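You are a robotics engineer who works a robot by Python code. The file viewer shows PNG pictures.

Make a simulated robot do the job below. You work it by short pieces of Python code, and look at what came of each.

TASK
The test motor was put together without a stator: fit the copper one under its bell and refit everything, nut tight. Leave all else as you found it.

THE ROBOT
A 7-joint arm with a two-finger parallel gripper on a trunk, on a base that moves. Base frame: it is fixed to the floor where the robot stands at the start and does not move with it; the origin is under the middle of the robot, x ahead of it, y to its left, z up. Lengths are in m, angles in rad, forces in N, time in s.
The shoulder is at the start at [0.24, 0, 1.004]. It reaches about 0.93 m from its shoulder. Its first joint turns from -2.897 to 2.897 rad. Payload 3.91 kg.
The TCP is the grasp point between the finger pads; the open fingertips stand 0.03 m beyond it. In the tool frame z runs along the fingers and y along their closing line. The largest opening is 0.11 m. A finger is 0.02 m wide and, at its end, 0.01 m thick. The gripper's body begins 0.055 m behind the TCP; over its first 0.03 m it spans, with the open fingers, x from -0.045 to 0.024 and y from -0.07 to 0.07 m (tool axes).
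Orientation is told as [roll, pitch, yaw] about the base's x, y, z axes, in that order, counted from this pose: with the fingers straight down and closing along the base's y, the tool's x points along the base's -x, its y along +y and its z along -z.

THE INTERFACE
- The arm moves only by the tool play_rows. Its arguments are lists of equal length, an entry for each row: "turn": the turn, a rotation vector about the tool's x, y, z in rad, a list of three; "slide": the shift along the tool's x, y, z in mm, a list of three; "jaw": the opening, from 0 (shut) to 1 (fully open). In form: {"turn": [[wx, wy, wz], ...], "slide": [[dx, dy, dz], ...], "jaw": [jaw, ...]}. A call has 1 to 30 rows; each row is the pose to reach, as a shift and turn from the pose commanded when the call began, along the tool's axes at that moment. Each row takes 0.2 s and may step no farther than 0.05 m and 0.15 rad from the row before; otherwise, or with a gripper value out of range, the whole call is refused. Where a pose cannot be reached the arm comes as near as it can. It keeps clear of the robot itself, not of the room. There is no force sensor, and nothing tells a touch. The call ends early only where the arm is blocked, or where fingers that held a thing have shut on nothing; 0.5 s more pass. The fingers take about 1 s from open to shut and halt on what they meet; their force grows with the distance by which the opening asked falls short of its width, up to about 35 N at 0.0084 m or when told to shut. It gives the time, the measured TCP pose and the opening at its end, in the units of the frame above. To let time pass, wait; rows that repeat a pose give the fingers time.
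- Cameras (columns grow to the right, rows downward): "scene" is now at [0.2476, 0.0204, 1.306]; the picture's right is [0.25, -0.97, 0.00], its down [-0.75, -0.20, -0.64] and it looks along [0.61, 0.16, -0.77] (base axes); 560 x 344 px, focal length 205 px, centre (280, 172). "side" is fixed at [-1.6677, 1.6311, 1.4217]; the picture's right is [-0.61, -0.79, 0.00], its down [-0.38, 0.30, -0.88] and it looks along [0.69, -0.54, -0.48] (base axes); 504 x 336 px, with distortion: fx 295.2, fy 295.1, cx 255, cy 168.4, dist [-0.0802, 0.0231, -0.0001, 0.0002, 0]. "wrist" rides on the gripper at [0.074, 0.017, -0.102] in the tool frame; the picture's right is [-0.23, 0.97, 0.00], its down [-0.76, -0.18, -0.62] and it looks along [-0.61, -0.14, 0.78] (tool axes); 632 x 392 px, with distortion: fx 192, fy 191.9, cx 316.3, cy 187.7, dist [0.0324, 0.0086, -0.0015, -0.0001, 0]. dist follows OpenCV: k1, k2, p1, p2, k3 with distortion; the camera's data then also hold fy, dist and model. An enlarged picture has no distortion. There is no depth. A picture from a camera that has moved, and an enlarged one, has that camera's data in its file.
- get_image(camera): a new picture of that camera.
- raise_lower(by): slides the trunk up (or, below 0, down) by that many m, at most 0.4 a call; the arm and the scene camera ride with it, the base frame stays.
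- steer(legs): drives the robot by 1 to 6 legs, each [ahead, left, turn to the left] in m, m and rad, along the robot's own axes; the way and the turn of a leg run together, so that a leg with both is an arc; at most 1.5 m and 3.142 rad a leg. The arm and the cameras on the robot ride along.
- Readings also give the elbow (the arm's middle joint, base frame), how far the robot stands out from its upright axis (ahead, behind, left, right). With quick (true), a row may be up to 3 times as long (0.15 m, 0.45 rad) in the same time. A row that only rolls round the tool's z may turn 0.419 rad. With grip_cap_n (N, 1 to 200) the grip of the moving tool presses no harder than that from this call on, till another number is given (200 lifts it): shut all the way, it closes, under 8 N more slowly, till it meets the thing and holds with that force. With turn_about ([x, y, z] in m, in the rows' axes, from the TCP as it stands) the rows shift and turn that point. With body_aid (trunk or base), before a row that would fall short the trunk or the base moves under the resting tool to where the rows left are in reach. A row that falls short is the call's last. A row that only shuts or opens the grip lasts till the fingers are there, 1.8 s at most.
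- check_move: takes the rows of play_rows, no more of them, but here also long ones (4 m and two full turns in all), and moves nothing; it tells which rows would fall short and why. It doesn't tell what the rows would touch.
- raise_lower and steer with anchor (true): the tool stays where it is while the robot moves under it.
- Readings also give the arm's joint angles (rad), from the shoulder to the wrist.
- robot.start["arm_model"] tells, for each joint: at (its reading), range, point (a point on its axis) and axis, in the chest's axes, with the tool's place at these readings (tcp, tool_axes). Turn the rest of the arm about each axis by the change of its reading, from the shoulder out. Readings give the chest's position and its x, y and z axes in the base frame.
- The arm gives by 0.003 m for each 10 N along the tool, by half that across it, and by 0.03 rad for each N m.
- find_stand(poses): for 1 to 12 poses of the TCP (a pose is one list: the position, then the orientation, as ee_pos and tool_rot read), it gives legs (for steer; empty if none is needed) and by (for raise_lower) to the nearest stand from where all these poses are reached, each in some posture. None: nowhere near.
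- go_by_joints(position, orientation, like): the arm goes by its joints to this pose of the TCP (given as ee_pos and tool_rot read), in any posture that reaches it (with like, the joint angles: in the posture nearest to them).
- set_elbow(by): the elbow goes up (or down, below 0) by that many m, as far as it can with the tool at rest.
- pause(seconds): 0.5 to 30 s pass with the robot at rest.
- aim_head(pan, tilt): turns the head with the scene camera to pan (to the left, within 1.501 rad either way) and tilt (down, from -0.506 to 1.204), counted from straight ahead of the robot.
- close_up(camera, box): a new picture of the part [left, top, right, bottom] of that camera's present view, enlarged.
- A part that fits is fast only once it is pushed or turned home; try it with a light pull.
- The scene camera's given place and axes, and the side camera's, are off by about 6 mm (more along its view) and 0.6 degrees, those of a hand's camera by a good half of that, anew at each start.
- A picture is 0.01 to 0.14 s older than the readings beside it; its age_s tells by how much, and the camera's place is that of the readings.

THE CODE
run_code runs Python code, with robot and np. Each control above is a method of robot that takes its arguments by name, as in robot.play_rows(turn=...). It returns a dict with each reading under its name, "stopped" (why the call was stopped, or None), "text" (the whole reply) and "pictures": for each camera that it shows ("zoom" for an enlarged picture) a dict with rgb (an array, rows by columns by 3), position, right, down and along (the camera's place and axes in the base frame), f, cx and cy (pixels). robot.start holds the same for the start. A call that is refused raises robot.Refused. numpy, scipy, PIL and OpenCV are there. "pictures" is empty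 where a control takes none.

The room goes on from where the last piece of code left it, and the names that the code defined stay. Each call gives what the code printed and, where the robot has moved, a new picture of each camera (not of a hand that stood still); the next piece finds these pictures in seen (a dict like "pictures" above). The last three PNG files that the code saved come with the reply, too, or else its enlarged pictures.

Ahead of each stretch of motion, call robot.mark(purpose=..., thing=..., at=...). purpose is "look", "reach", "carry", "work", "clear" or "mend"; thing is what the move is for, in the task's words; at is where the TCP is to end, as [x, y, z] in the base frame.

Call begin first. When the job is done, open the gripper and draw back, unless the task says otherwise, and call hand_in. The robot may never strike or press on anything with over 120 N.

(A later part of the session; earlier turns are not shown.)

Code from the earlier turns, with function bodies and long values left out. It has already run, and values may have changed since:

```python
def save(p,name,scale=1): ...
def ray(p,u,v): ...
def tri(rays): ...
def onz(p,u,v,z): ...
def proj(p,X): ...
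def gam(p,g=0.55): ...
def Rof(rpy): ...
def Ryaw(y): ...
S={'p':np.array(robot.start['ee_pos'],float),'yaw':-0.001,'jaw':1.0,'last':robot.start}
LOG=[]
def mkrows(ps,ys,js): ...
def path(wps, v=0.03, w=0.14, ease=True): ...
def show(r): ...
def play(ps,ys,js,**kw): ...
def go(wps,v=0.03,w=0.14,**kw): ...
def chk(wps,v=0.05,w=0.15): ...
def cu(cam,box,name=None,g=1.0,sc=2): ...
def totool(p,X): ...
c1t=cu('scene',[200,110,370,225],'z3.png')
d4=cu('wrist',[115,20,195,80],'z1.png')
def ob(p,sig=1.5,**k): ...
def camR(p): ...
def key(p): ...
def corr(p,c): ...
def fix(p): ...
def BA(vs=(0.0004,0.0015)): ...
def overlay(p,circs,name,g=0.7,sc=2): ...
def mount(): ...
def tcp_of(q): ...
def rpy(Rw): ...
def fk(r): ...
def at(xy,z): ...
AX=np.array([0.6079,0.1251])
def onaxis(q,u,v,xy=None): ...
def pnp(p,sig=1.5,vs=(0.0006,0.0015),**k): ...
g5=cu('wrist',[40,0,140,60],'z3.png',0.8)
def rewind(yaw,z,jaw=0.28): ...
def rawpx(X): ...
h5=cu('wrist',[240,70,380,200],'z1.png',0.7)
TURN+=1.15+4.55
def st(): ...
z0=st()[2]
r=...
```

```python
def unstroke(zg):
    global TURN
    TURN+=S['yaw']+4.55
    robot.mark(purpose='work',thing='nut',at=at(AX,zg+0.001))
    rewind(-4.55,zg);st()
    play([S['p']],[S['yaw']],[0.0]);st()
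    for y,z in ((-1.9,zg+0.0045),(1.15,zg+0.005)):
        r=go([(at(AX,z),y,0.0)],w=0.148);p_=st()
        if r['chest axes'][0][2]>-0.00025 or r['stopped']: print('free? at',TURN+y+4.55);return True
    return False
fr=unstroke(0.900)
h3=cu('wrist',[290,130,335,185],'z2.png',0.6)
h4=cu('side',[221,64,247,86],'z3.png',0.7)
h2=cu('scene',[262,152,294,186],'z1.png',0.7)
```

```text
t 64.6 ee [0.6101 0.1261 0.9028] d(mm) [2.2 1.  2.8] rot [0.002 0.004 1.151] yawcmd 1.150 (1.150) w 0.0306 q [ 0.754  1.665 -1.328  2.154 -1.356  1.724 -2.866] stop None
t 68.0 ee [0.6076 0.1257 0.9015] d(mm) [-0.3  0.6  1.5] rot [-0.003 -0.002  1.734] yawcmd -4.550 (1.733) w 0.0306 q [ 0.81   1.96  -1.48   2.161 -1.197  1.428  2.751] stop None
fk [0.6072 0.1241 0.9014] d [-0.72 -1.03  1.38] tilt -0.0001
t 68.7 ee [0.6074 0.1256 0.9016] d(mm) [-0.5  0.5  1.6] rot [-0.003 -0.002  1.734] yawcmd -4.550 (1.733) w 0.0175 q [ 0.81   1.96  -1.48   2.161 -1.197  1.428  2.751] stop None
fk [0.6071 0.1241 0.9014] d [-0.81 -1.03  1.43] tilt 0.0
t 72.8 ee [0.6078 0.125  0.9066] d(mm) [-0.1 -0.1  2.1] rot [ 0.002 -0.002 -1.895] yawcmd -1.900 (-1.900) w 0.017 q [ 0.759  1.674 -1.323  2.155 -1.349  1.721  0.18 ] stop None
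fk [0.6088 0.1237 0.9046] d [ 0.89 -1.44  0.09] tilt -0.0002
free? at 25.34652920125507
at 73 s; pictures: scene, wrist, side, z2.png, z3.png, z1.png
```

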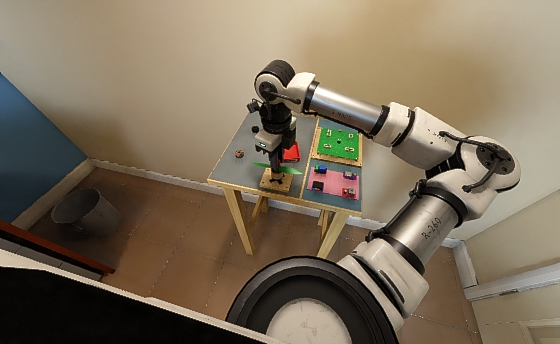

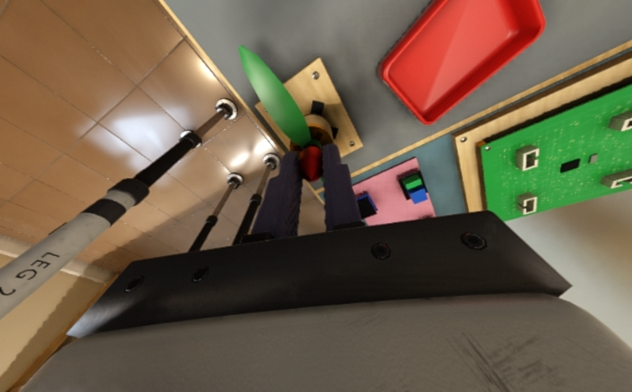

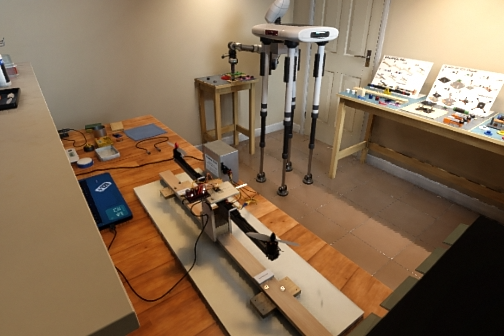

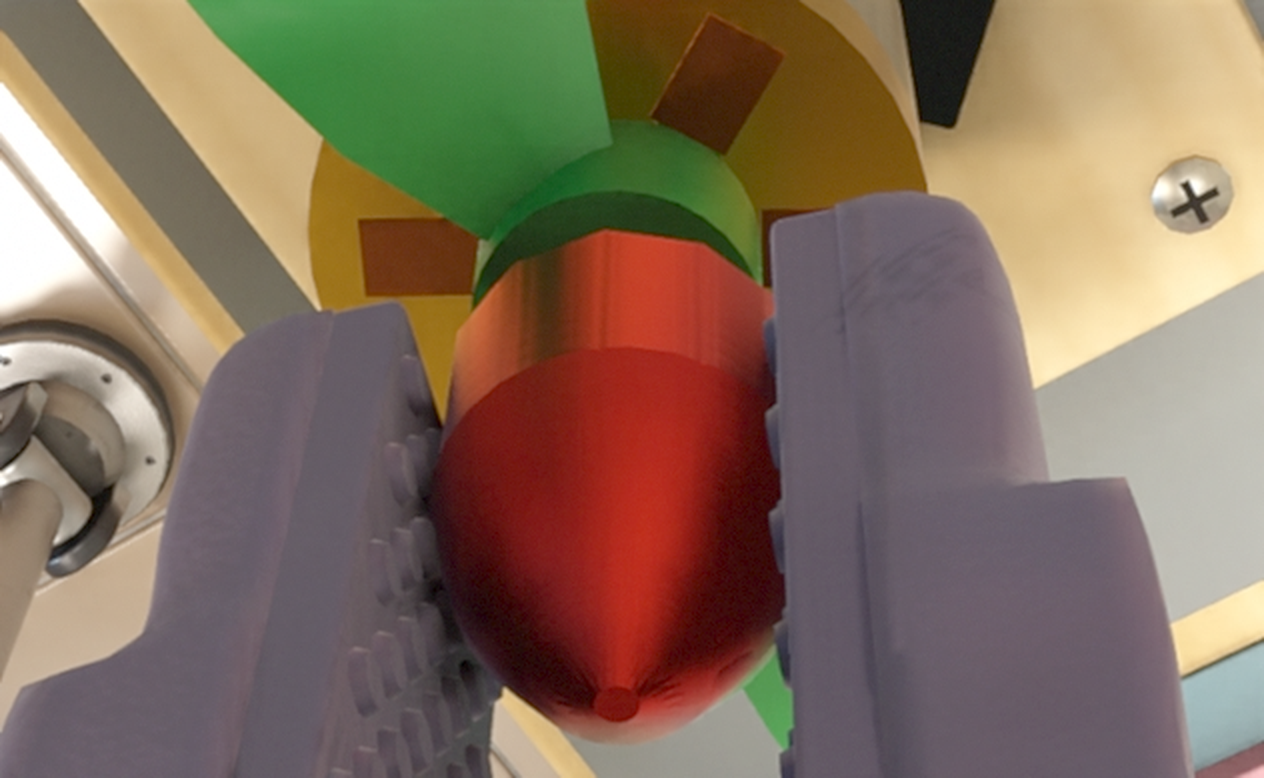

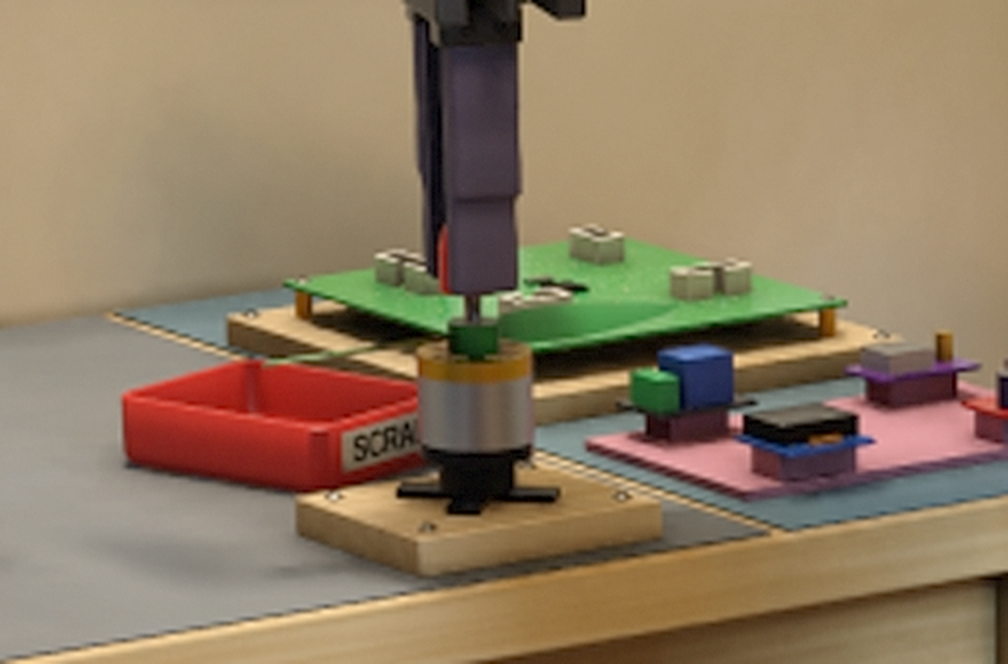

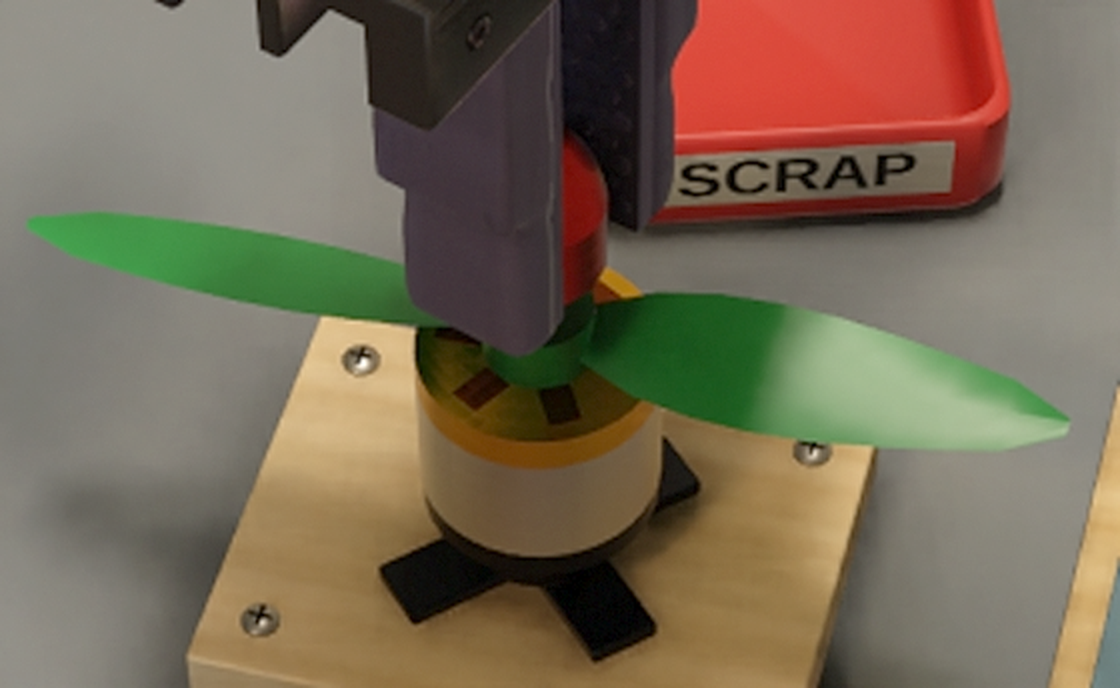

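```python
q=fix(c1t)
print('burnt',onz(q,382/2,104/2,0.8238),'tray',[onz(q,u/2,v/2,0.825) for u,v in ((516,188),(527,296),(650,285),(633,184))])
NP=np.array([0.600,0.245]);YW=-np.pi/2
robot.mark(purpose='carry',thing='nut',at=at(NP,0.832))
r=go([(at(AX,0.925),-1.9,0.0,0.007),(at(AX+[0,0.02],0.932),-1.85,0,0.02),(at(NP-[0,0.015],0.925),YW-0.03,0),(at(NP,0.90),YW,0),(at(NP,0.842),YW,0,0.02)]);st()
i1=cu('wrist',[290,130,335,185],'z1.png',0.6)
i2=cu('scene',[262,152,294,186],'z2.png',0.7)
i3=cu('side',[212,66,242,88],'z3.png',0.7)
```

```text
burnt [0.8164 0.2653 0.8238] tray [array([0.7609, 0.1636, 0.825 ]), array([0.6788, 0.1358, 0.825 ]), array([0.7035, 0.0728, 0.825 ]), array([0.7815, 0.0979, 0.825 ])]
t 75.4 ee [0.5986 0.2445 0.8418] d(mm) [-1.4 -0.5 -0.2] rot [-0.001  0.003 -1.571] yawcmd -1.571 (-1.571) w 0.017 q [ 0.431  1.682 -1.524  2.044 -1.449  1.559  0.044] stop None
fk [0.5976 0.2433 0.841 ] d [-2.35 -1.68 -0.96] tilt 0.0
at 75 s; pictures: scene, wrist, side, z1.png, z2.png, z3.png
```

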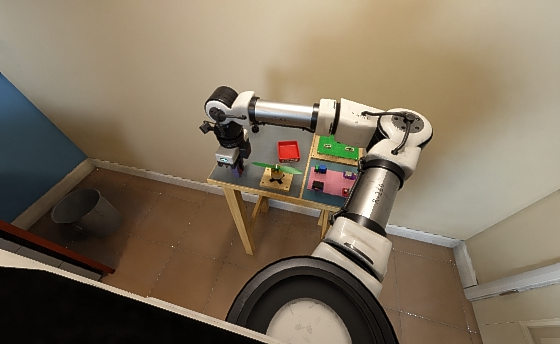

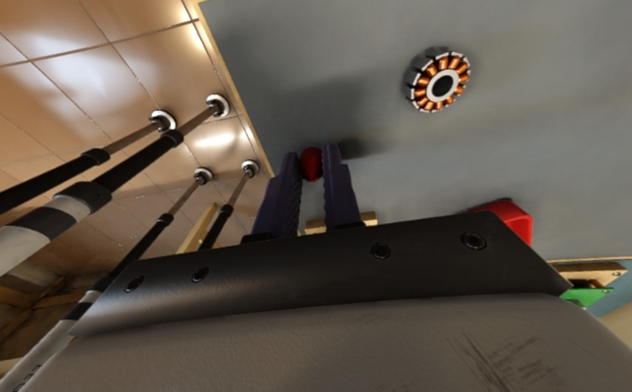

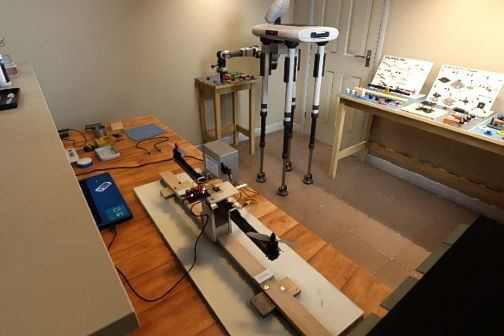

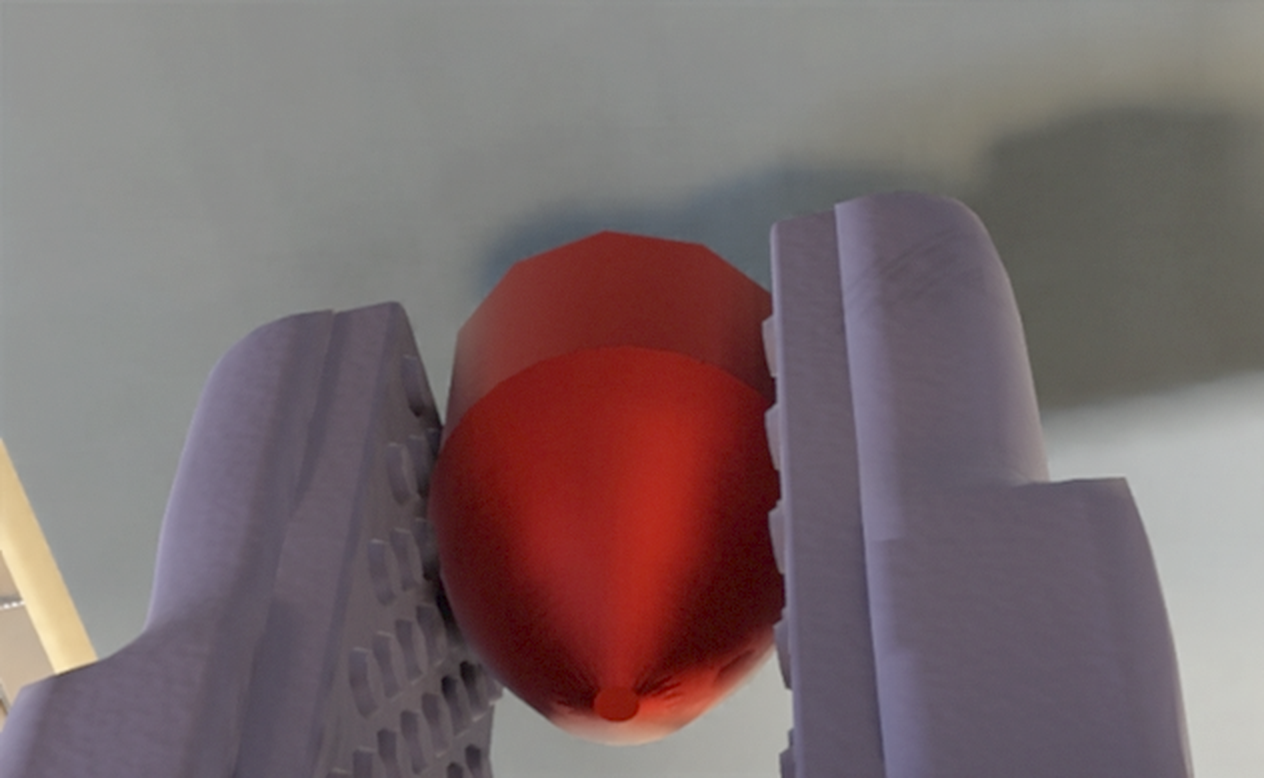

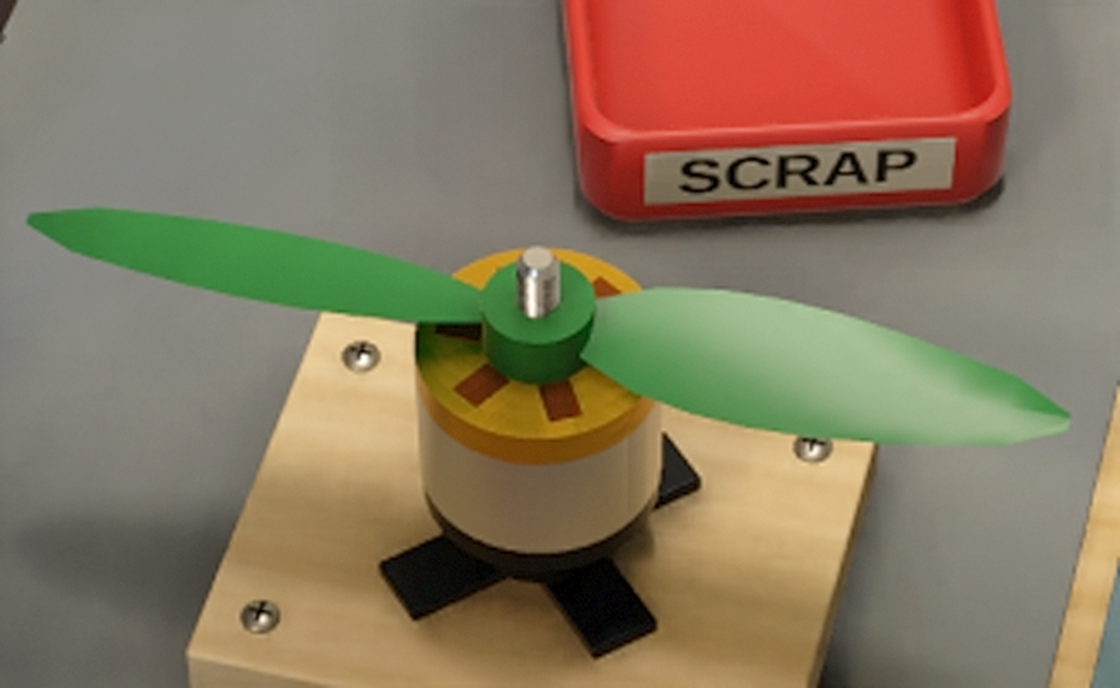

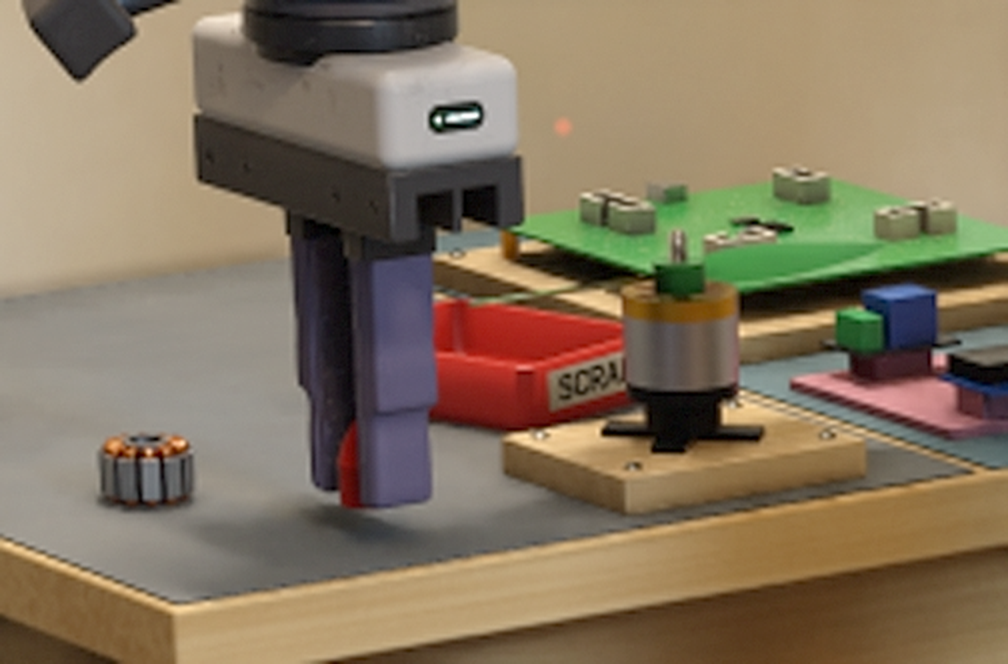

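```python
print('shaft top',onaxis(fix(i2),538,257),'hub top',onaxis(fix(i2),538,300))
i4=cu('wrist',[395,35,485,120],'z1.png',0.8)
r=go([(at(NP,0.8318),YW,0,0.004)]);st()
i5=cu('side',[212,66,242,88],'z3.png',0.7)
i6=cu('wrist',[290,130,335,185],'z2.png',0.6)
```

```text
shaft top [0.6079 0.1251 0.88  ] hub top [0.6079 0.1251 0.8708]
t 76.3 ee [0.6003 0.2451 0.8325] d(mm) [0.3 0.1 0.7] rot [-0.001  0.003 -1.571] yawcmd -1.571 (-1.571) w 0.017 q [ 0.431  1.672 -1.543  2.042 -1.466  1.548  0.04 ] stop None
fk [0.5995 0.2428 0.8318] d [-0.5  -2.16  0.01] tilt -0.0001
at 76 s; pictures: scene, wrist, side, z1.png, z3.png, z2.png
```

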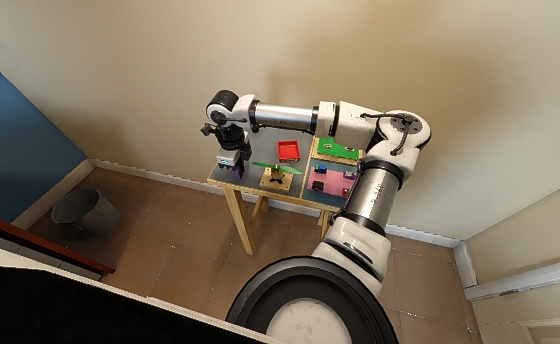

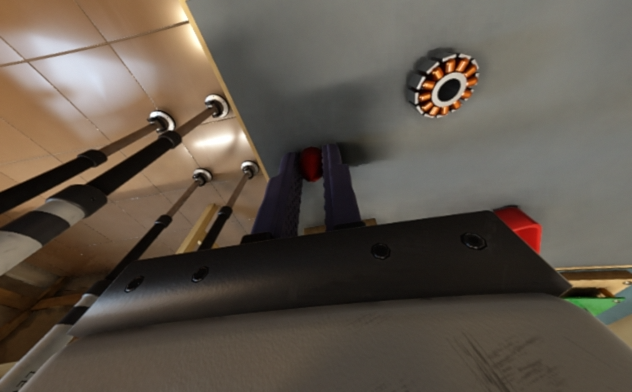

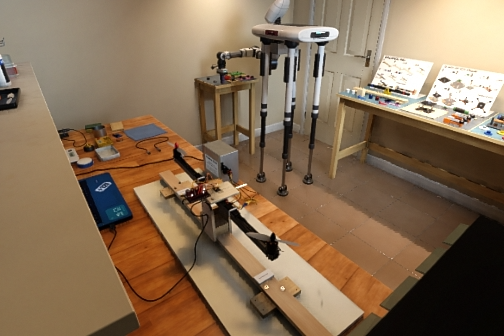

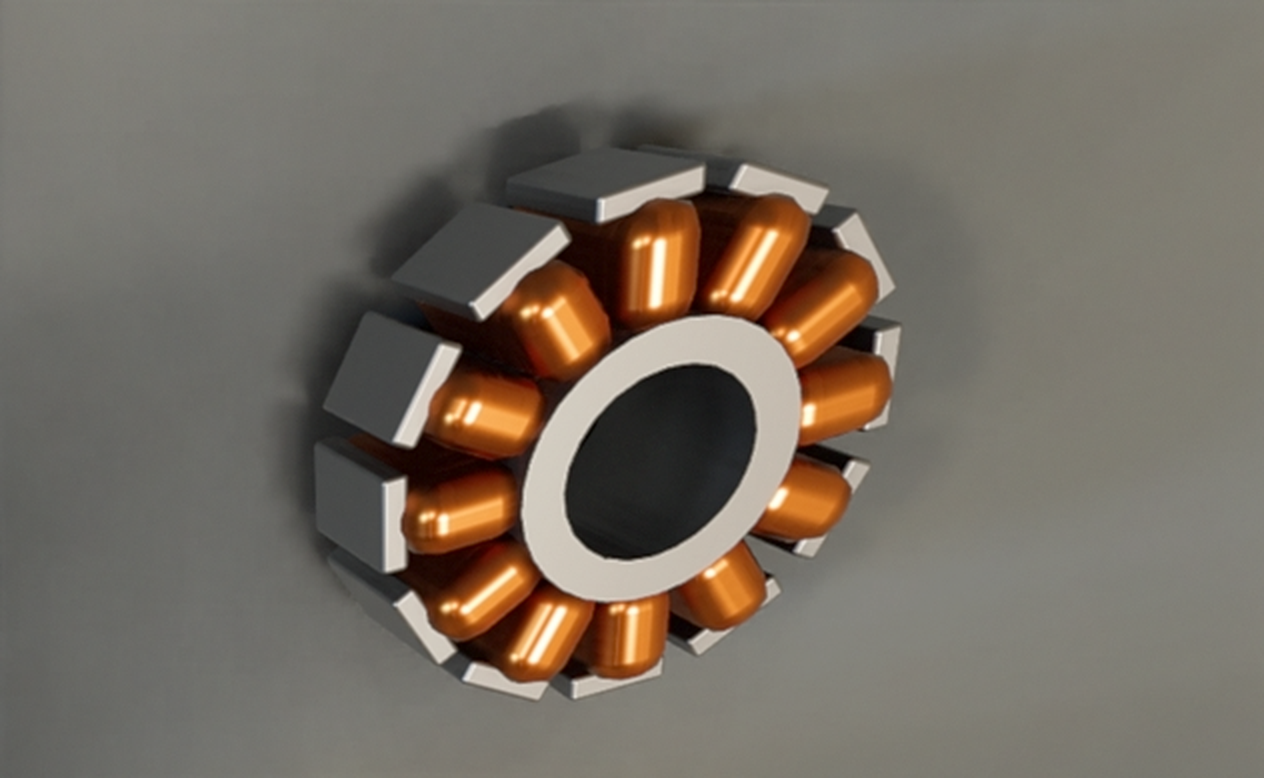

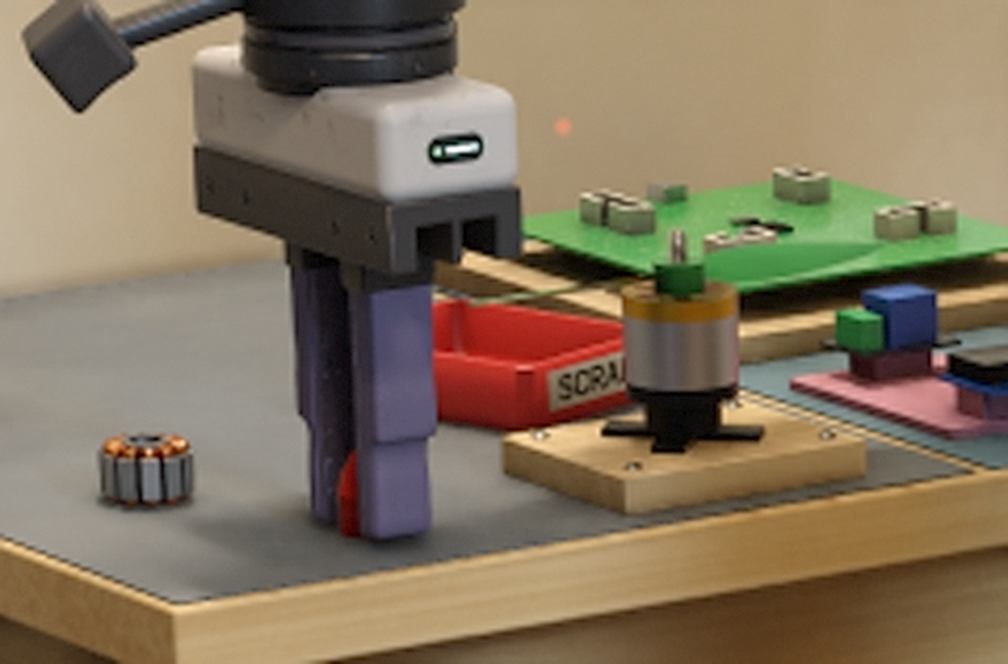

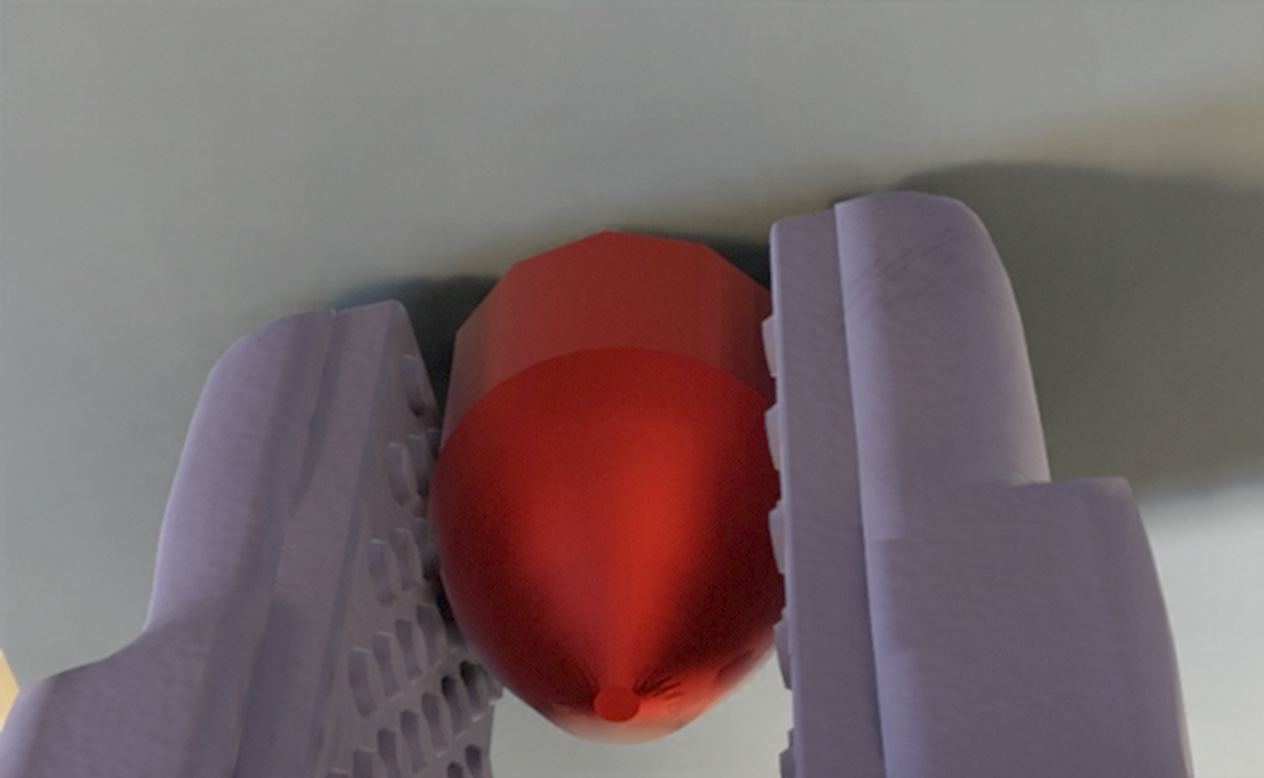

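```python
print('stator',onz(fix(i4),661/2,462/2,0.8238),onz(fix(g5),505/2,271/2,0.8238),tri([ray(fix(i4),661/2,462/2),ray(fix(g5),505/2,271/2),ray(fix(d4),543/2,395/2)]))
robot.mark(purpose='clear',thing='nut',at=at(NP,0.90))
r=play([np.array(at(NP,0.8311))]*2,[YW]*2,[0,0.28]);st()
j0=cu('wrist',[290,130,335,185],'z1.png',0.6)
r=go([(at(NP,0.895),YW,0.28,0.022)]);st()
j1=cu('wrist',[260,70,380,190],'z2.png',0.7)
j2=cu('scene',[225,150,265,185],'z3.png',0.7)
```

```text
stator [0.6769 0.277  0.8238] [0.6777 0.2748 0.8238] (array([0.6779, 0.2765, 0.8221]), [7.149429098377197e-05, 0.00016878263712629248, 0.00023944060096147728])
t 77.2 ee [0.6    0.244  0.8314] d(mm) [ 0.  -1.   0.3] rot [ 0.001  0.003 -1.571] yawcmd -1.571 (-1.571) w 0.0314 q [ 0.431  1.672 -1.545  2.042 -1.468  1.546  0.04 ] stop None
fk [0.5997 0.2429 0.8311] d [-0.29 -2.12  0.01] tilt 0.0
t 78.2 ee [0.5988 0.2468 0.896 ] d(mm) [-1.2  1.8  1. ] rot [ 0.001  0.003 -1.569] yawcmd -1.571 (-1.571) w 0.0314 q [ 0.426  1.738 -1.419  2.009 -1.354  1.632  0.03 ] stop None
fk [0.5989 0.2447 0.8949] d [-1.11 -0.26 -0.12] tilt 0.0001
at 78 s; pictures: scene, wrist, side, z1.png, z2.png, z3.png
```

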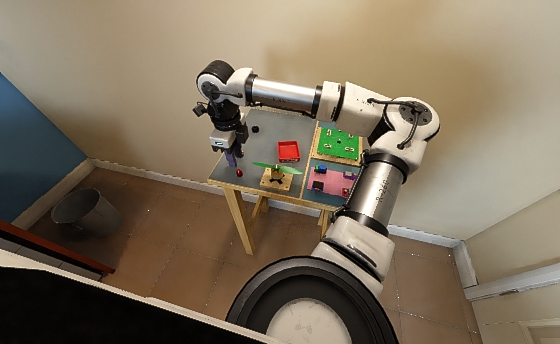

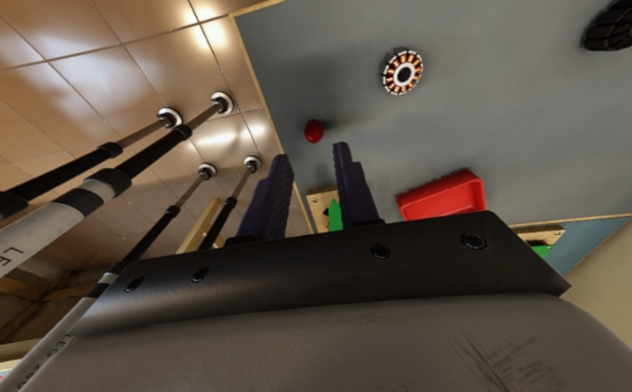

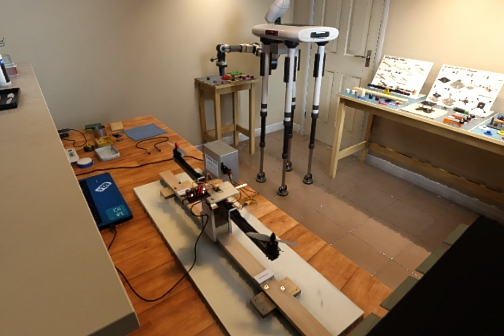

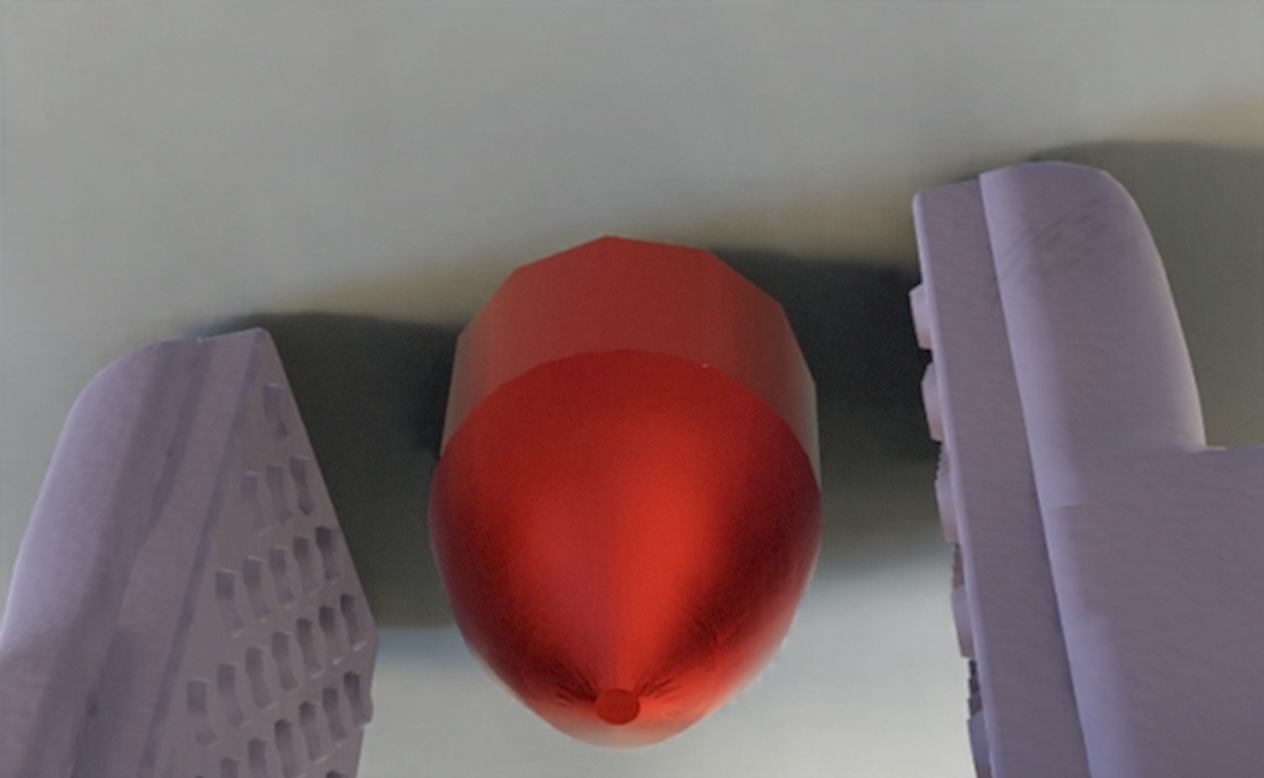

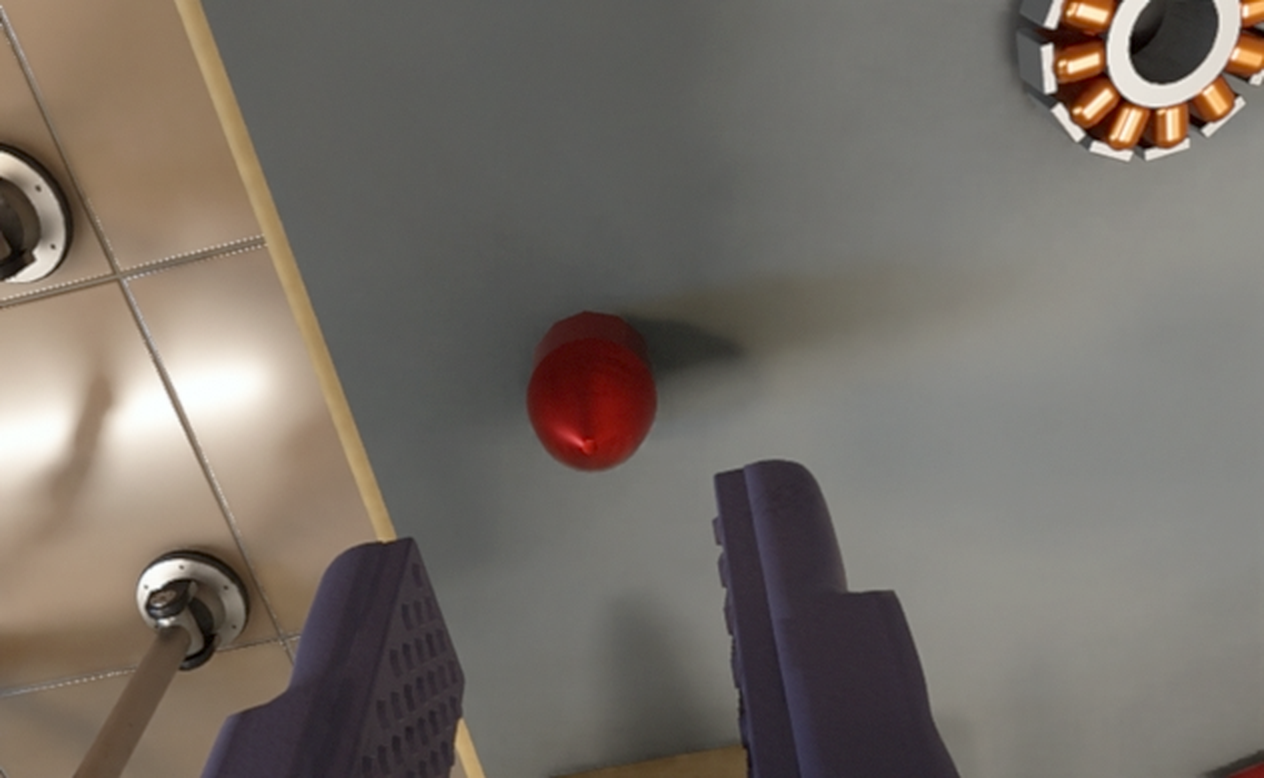

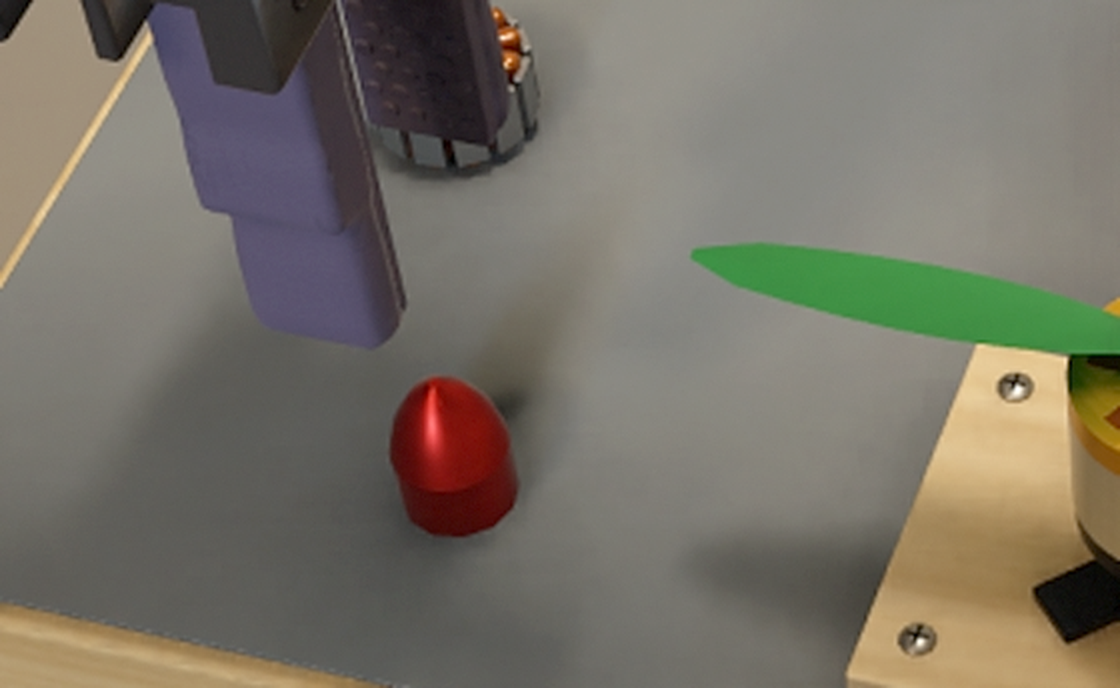

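```python
print('nut tip',tri([ray(fix(j1),587/2,446/2),ray(fix(j2),434/2,385/2),ray(fix(j0),617/2,707/2)]))
robot.mark(purpose='reach',thing='propeller',at=at(AX,0.8865))
r=go([(at(NP+[0.002,-0.03],0.912),YW,0.28),(at(AX+[0,0.012],0.914),YW,0.28),(at(AX,0.905),YW,0.28,0.015),(at(AX,0.8865),YW,0.28,0.008)]);st()
k1=cu('wrist',[240,60,390,200],'z1.png',0.7)
k2=cu('wrist',[290,130,335,185],'z2.png',0.6)
k3=cu('side',[221,64,247,86],'z3.png',0.7)
```

```text
nut tip (array([0.5998, 0.2446, 0.8328]), [0.000621978502640709, 0.00010404627282808365, 0.0005328794719220406])
t 80.3 ee [0.6088 0.1248 0.8866] d(mm) [ 0.9 -0.3  0.1] rot [ 0.001  0.003 -1.571] yawcmd -1.571 (-1.571) w 0.0314 q [ 0.77   1.679 -1.377  2.169 -1.37   1.665 -0.152] stop None
fk [0.6078 0.1243 0.886 ] d [-0.12 -0.83 -0.5 ] tilt 0.0001
at 80 s; pictures: scene, wrist, side, z1.png, z2.png, z3.png
```

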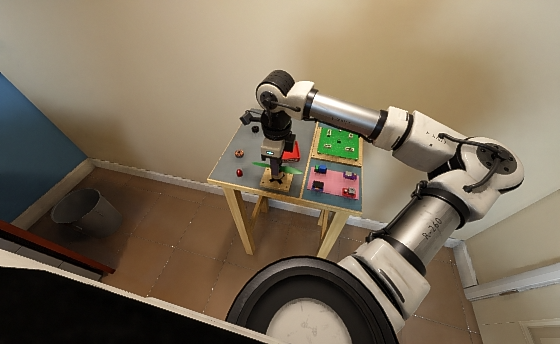

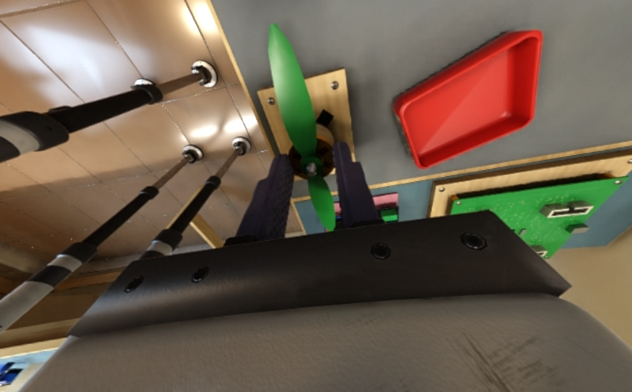

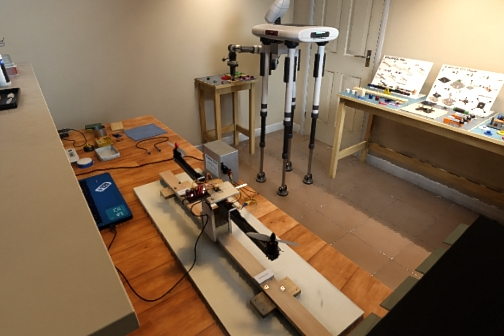

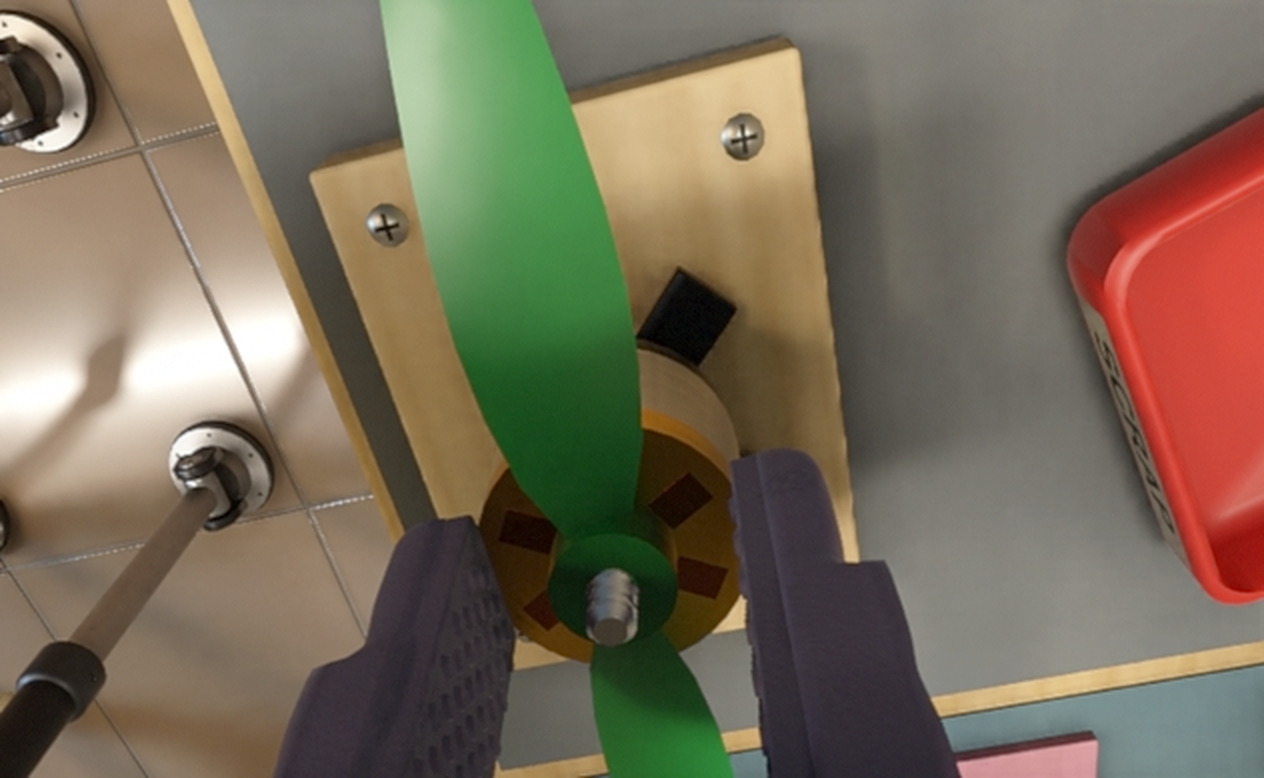

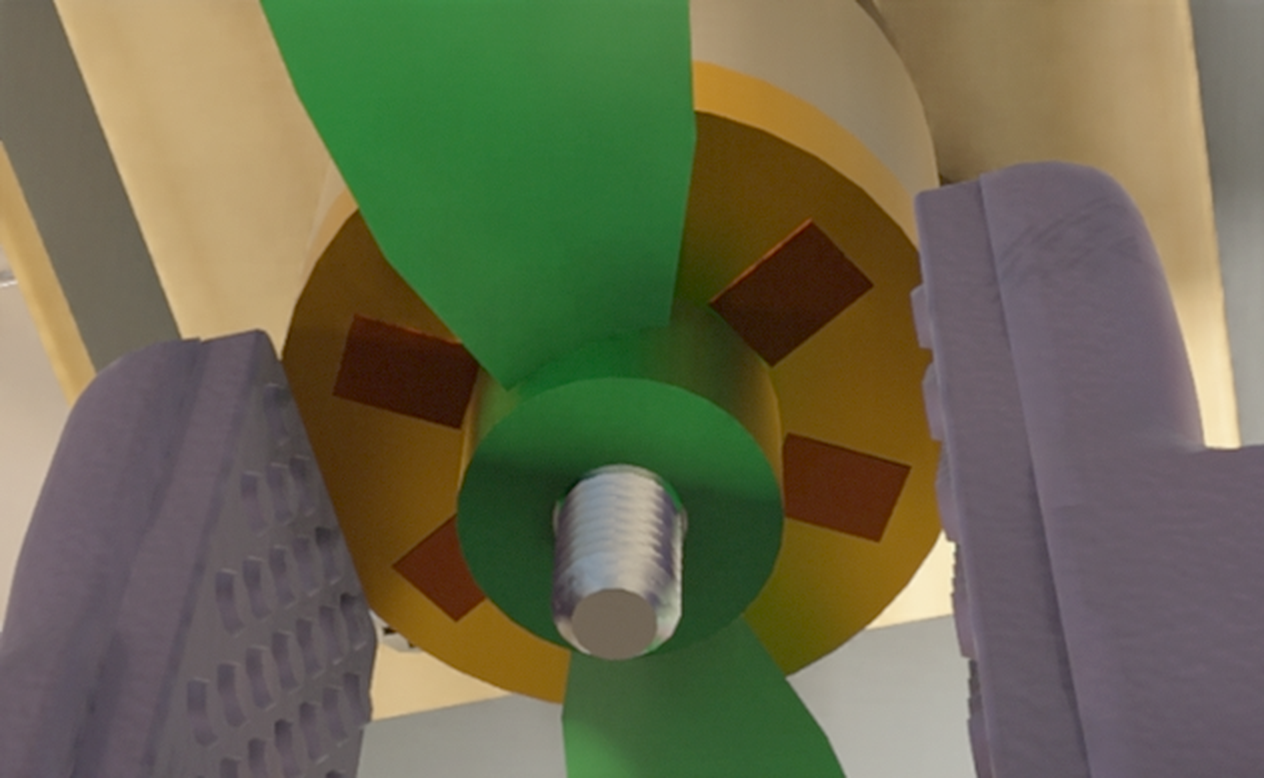

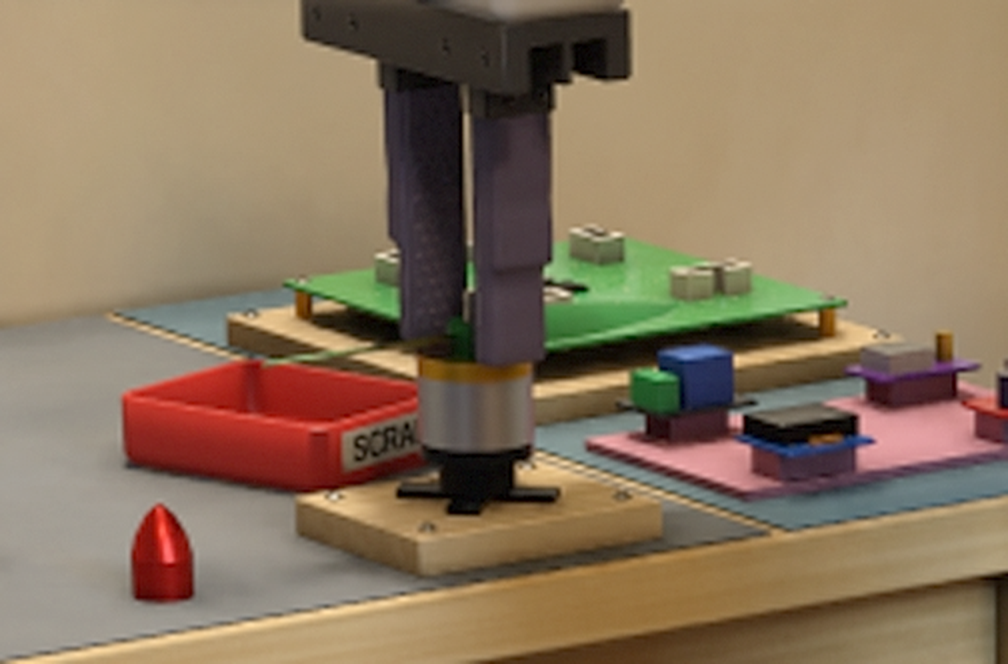

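```python
pnp(k1,FL=(387,226),BL=(743,137))
print('shaft',onaxis(fix(k2),614,623),'hub',onaxis(fix(k2),621,516))
r=play([S['p']],[YW],[0.0]);st()
k4=cu('wrist',[290,130,335,185],'z1.png',0.6);k4w=cu('wrist',[240,60,390,200])
PP=np.array([0.738,0.250])
robot.mark(purpose='carry',thing='propeller',at=at(PP,0.830))
r=go([(at(AX,0.912),YW,0,0.005)]);st()
k5=cu('wrist',[290,130,335,185],'z2.png',0.6);k5w=cu('wrist',[240,60,390,200])
k6=cu('side',[221,64,247,86],'z3.png',0.7)
```

```text
tcp [0.6084 0.1249 0.8853] d [ 0.51 -0.17 -1.24] [-0.0025  0.0016 -1.5699] res 0.87
shaft [0.6079 0.1251 0.8789] hub [0.608  0.1251 0.8696]
t 81.0 ee [0.6087 0.1247 0.8866] d(mm) [ 0.8 -0.4  0.1] rot [-0.001  0.003 -1.571] yawcmd -1.571 (-1.571) w 0.0148 q [ 0.77   1.679 -1.377  2.169 -1.37   1.665 -0.152] stop None
fk [0.6078 0.1242 0.886 ] d [-0.13 -0.92 -0.53] tilt 0.0
t 82.5 ee [0.608  0.1254 0.912 ] d(mm) [0.1 0.3 0. ] rot [ 0.001  0.003 -1.571] yawcmd -1.571 (-1.571) w 0.0148 q [ 0.768  1.712 -1.321  2.149 -1.314  1.695 -0.155] stop None
fk [0.6074 0.124  0.9126] d [-0.47 -1.14  0.64] tilt 0.0001
at 83 s; pictures: scene, wrist, side, z1.png, z2.png, z3.png
```

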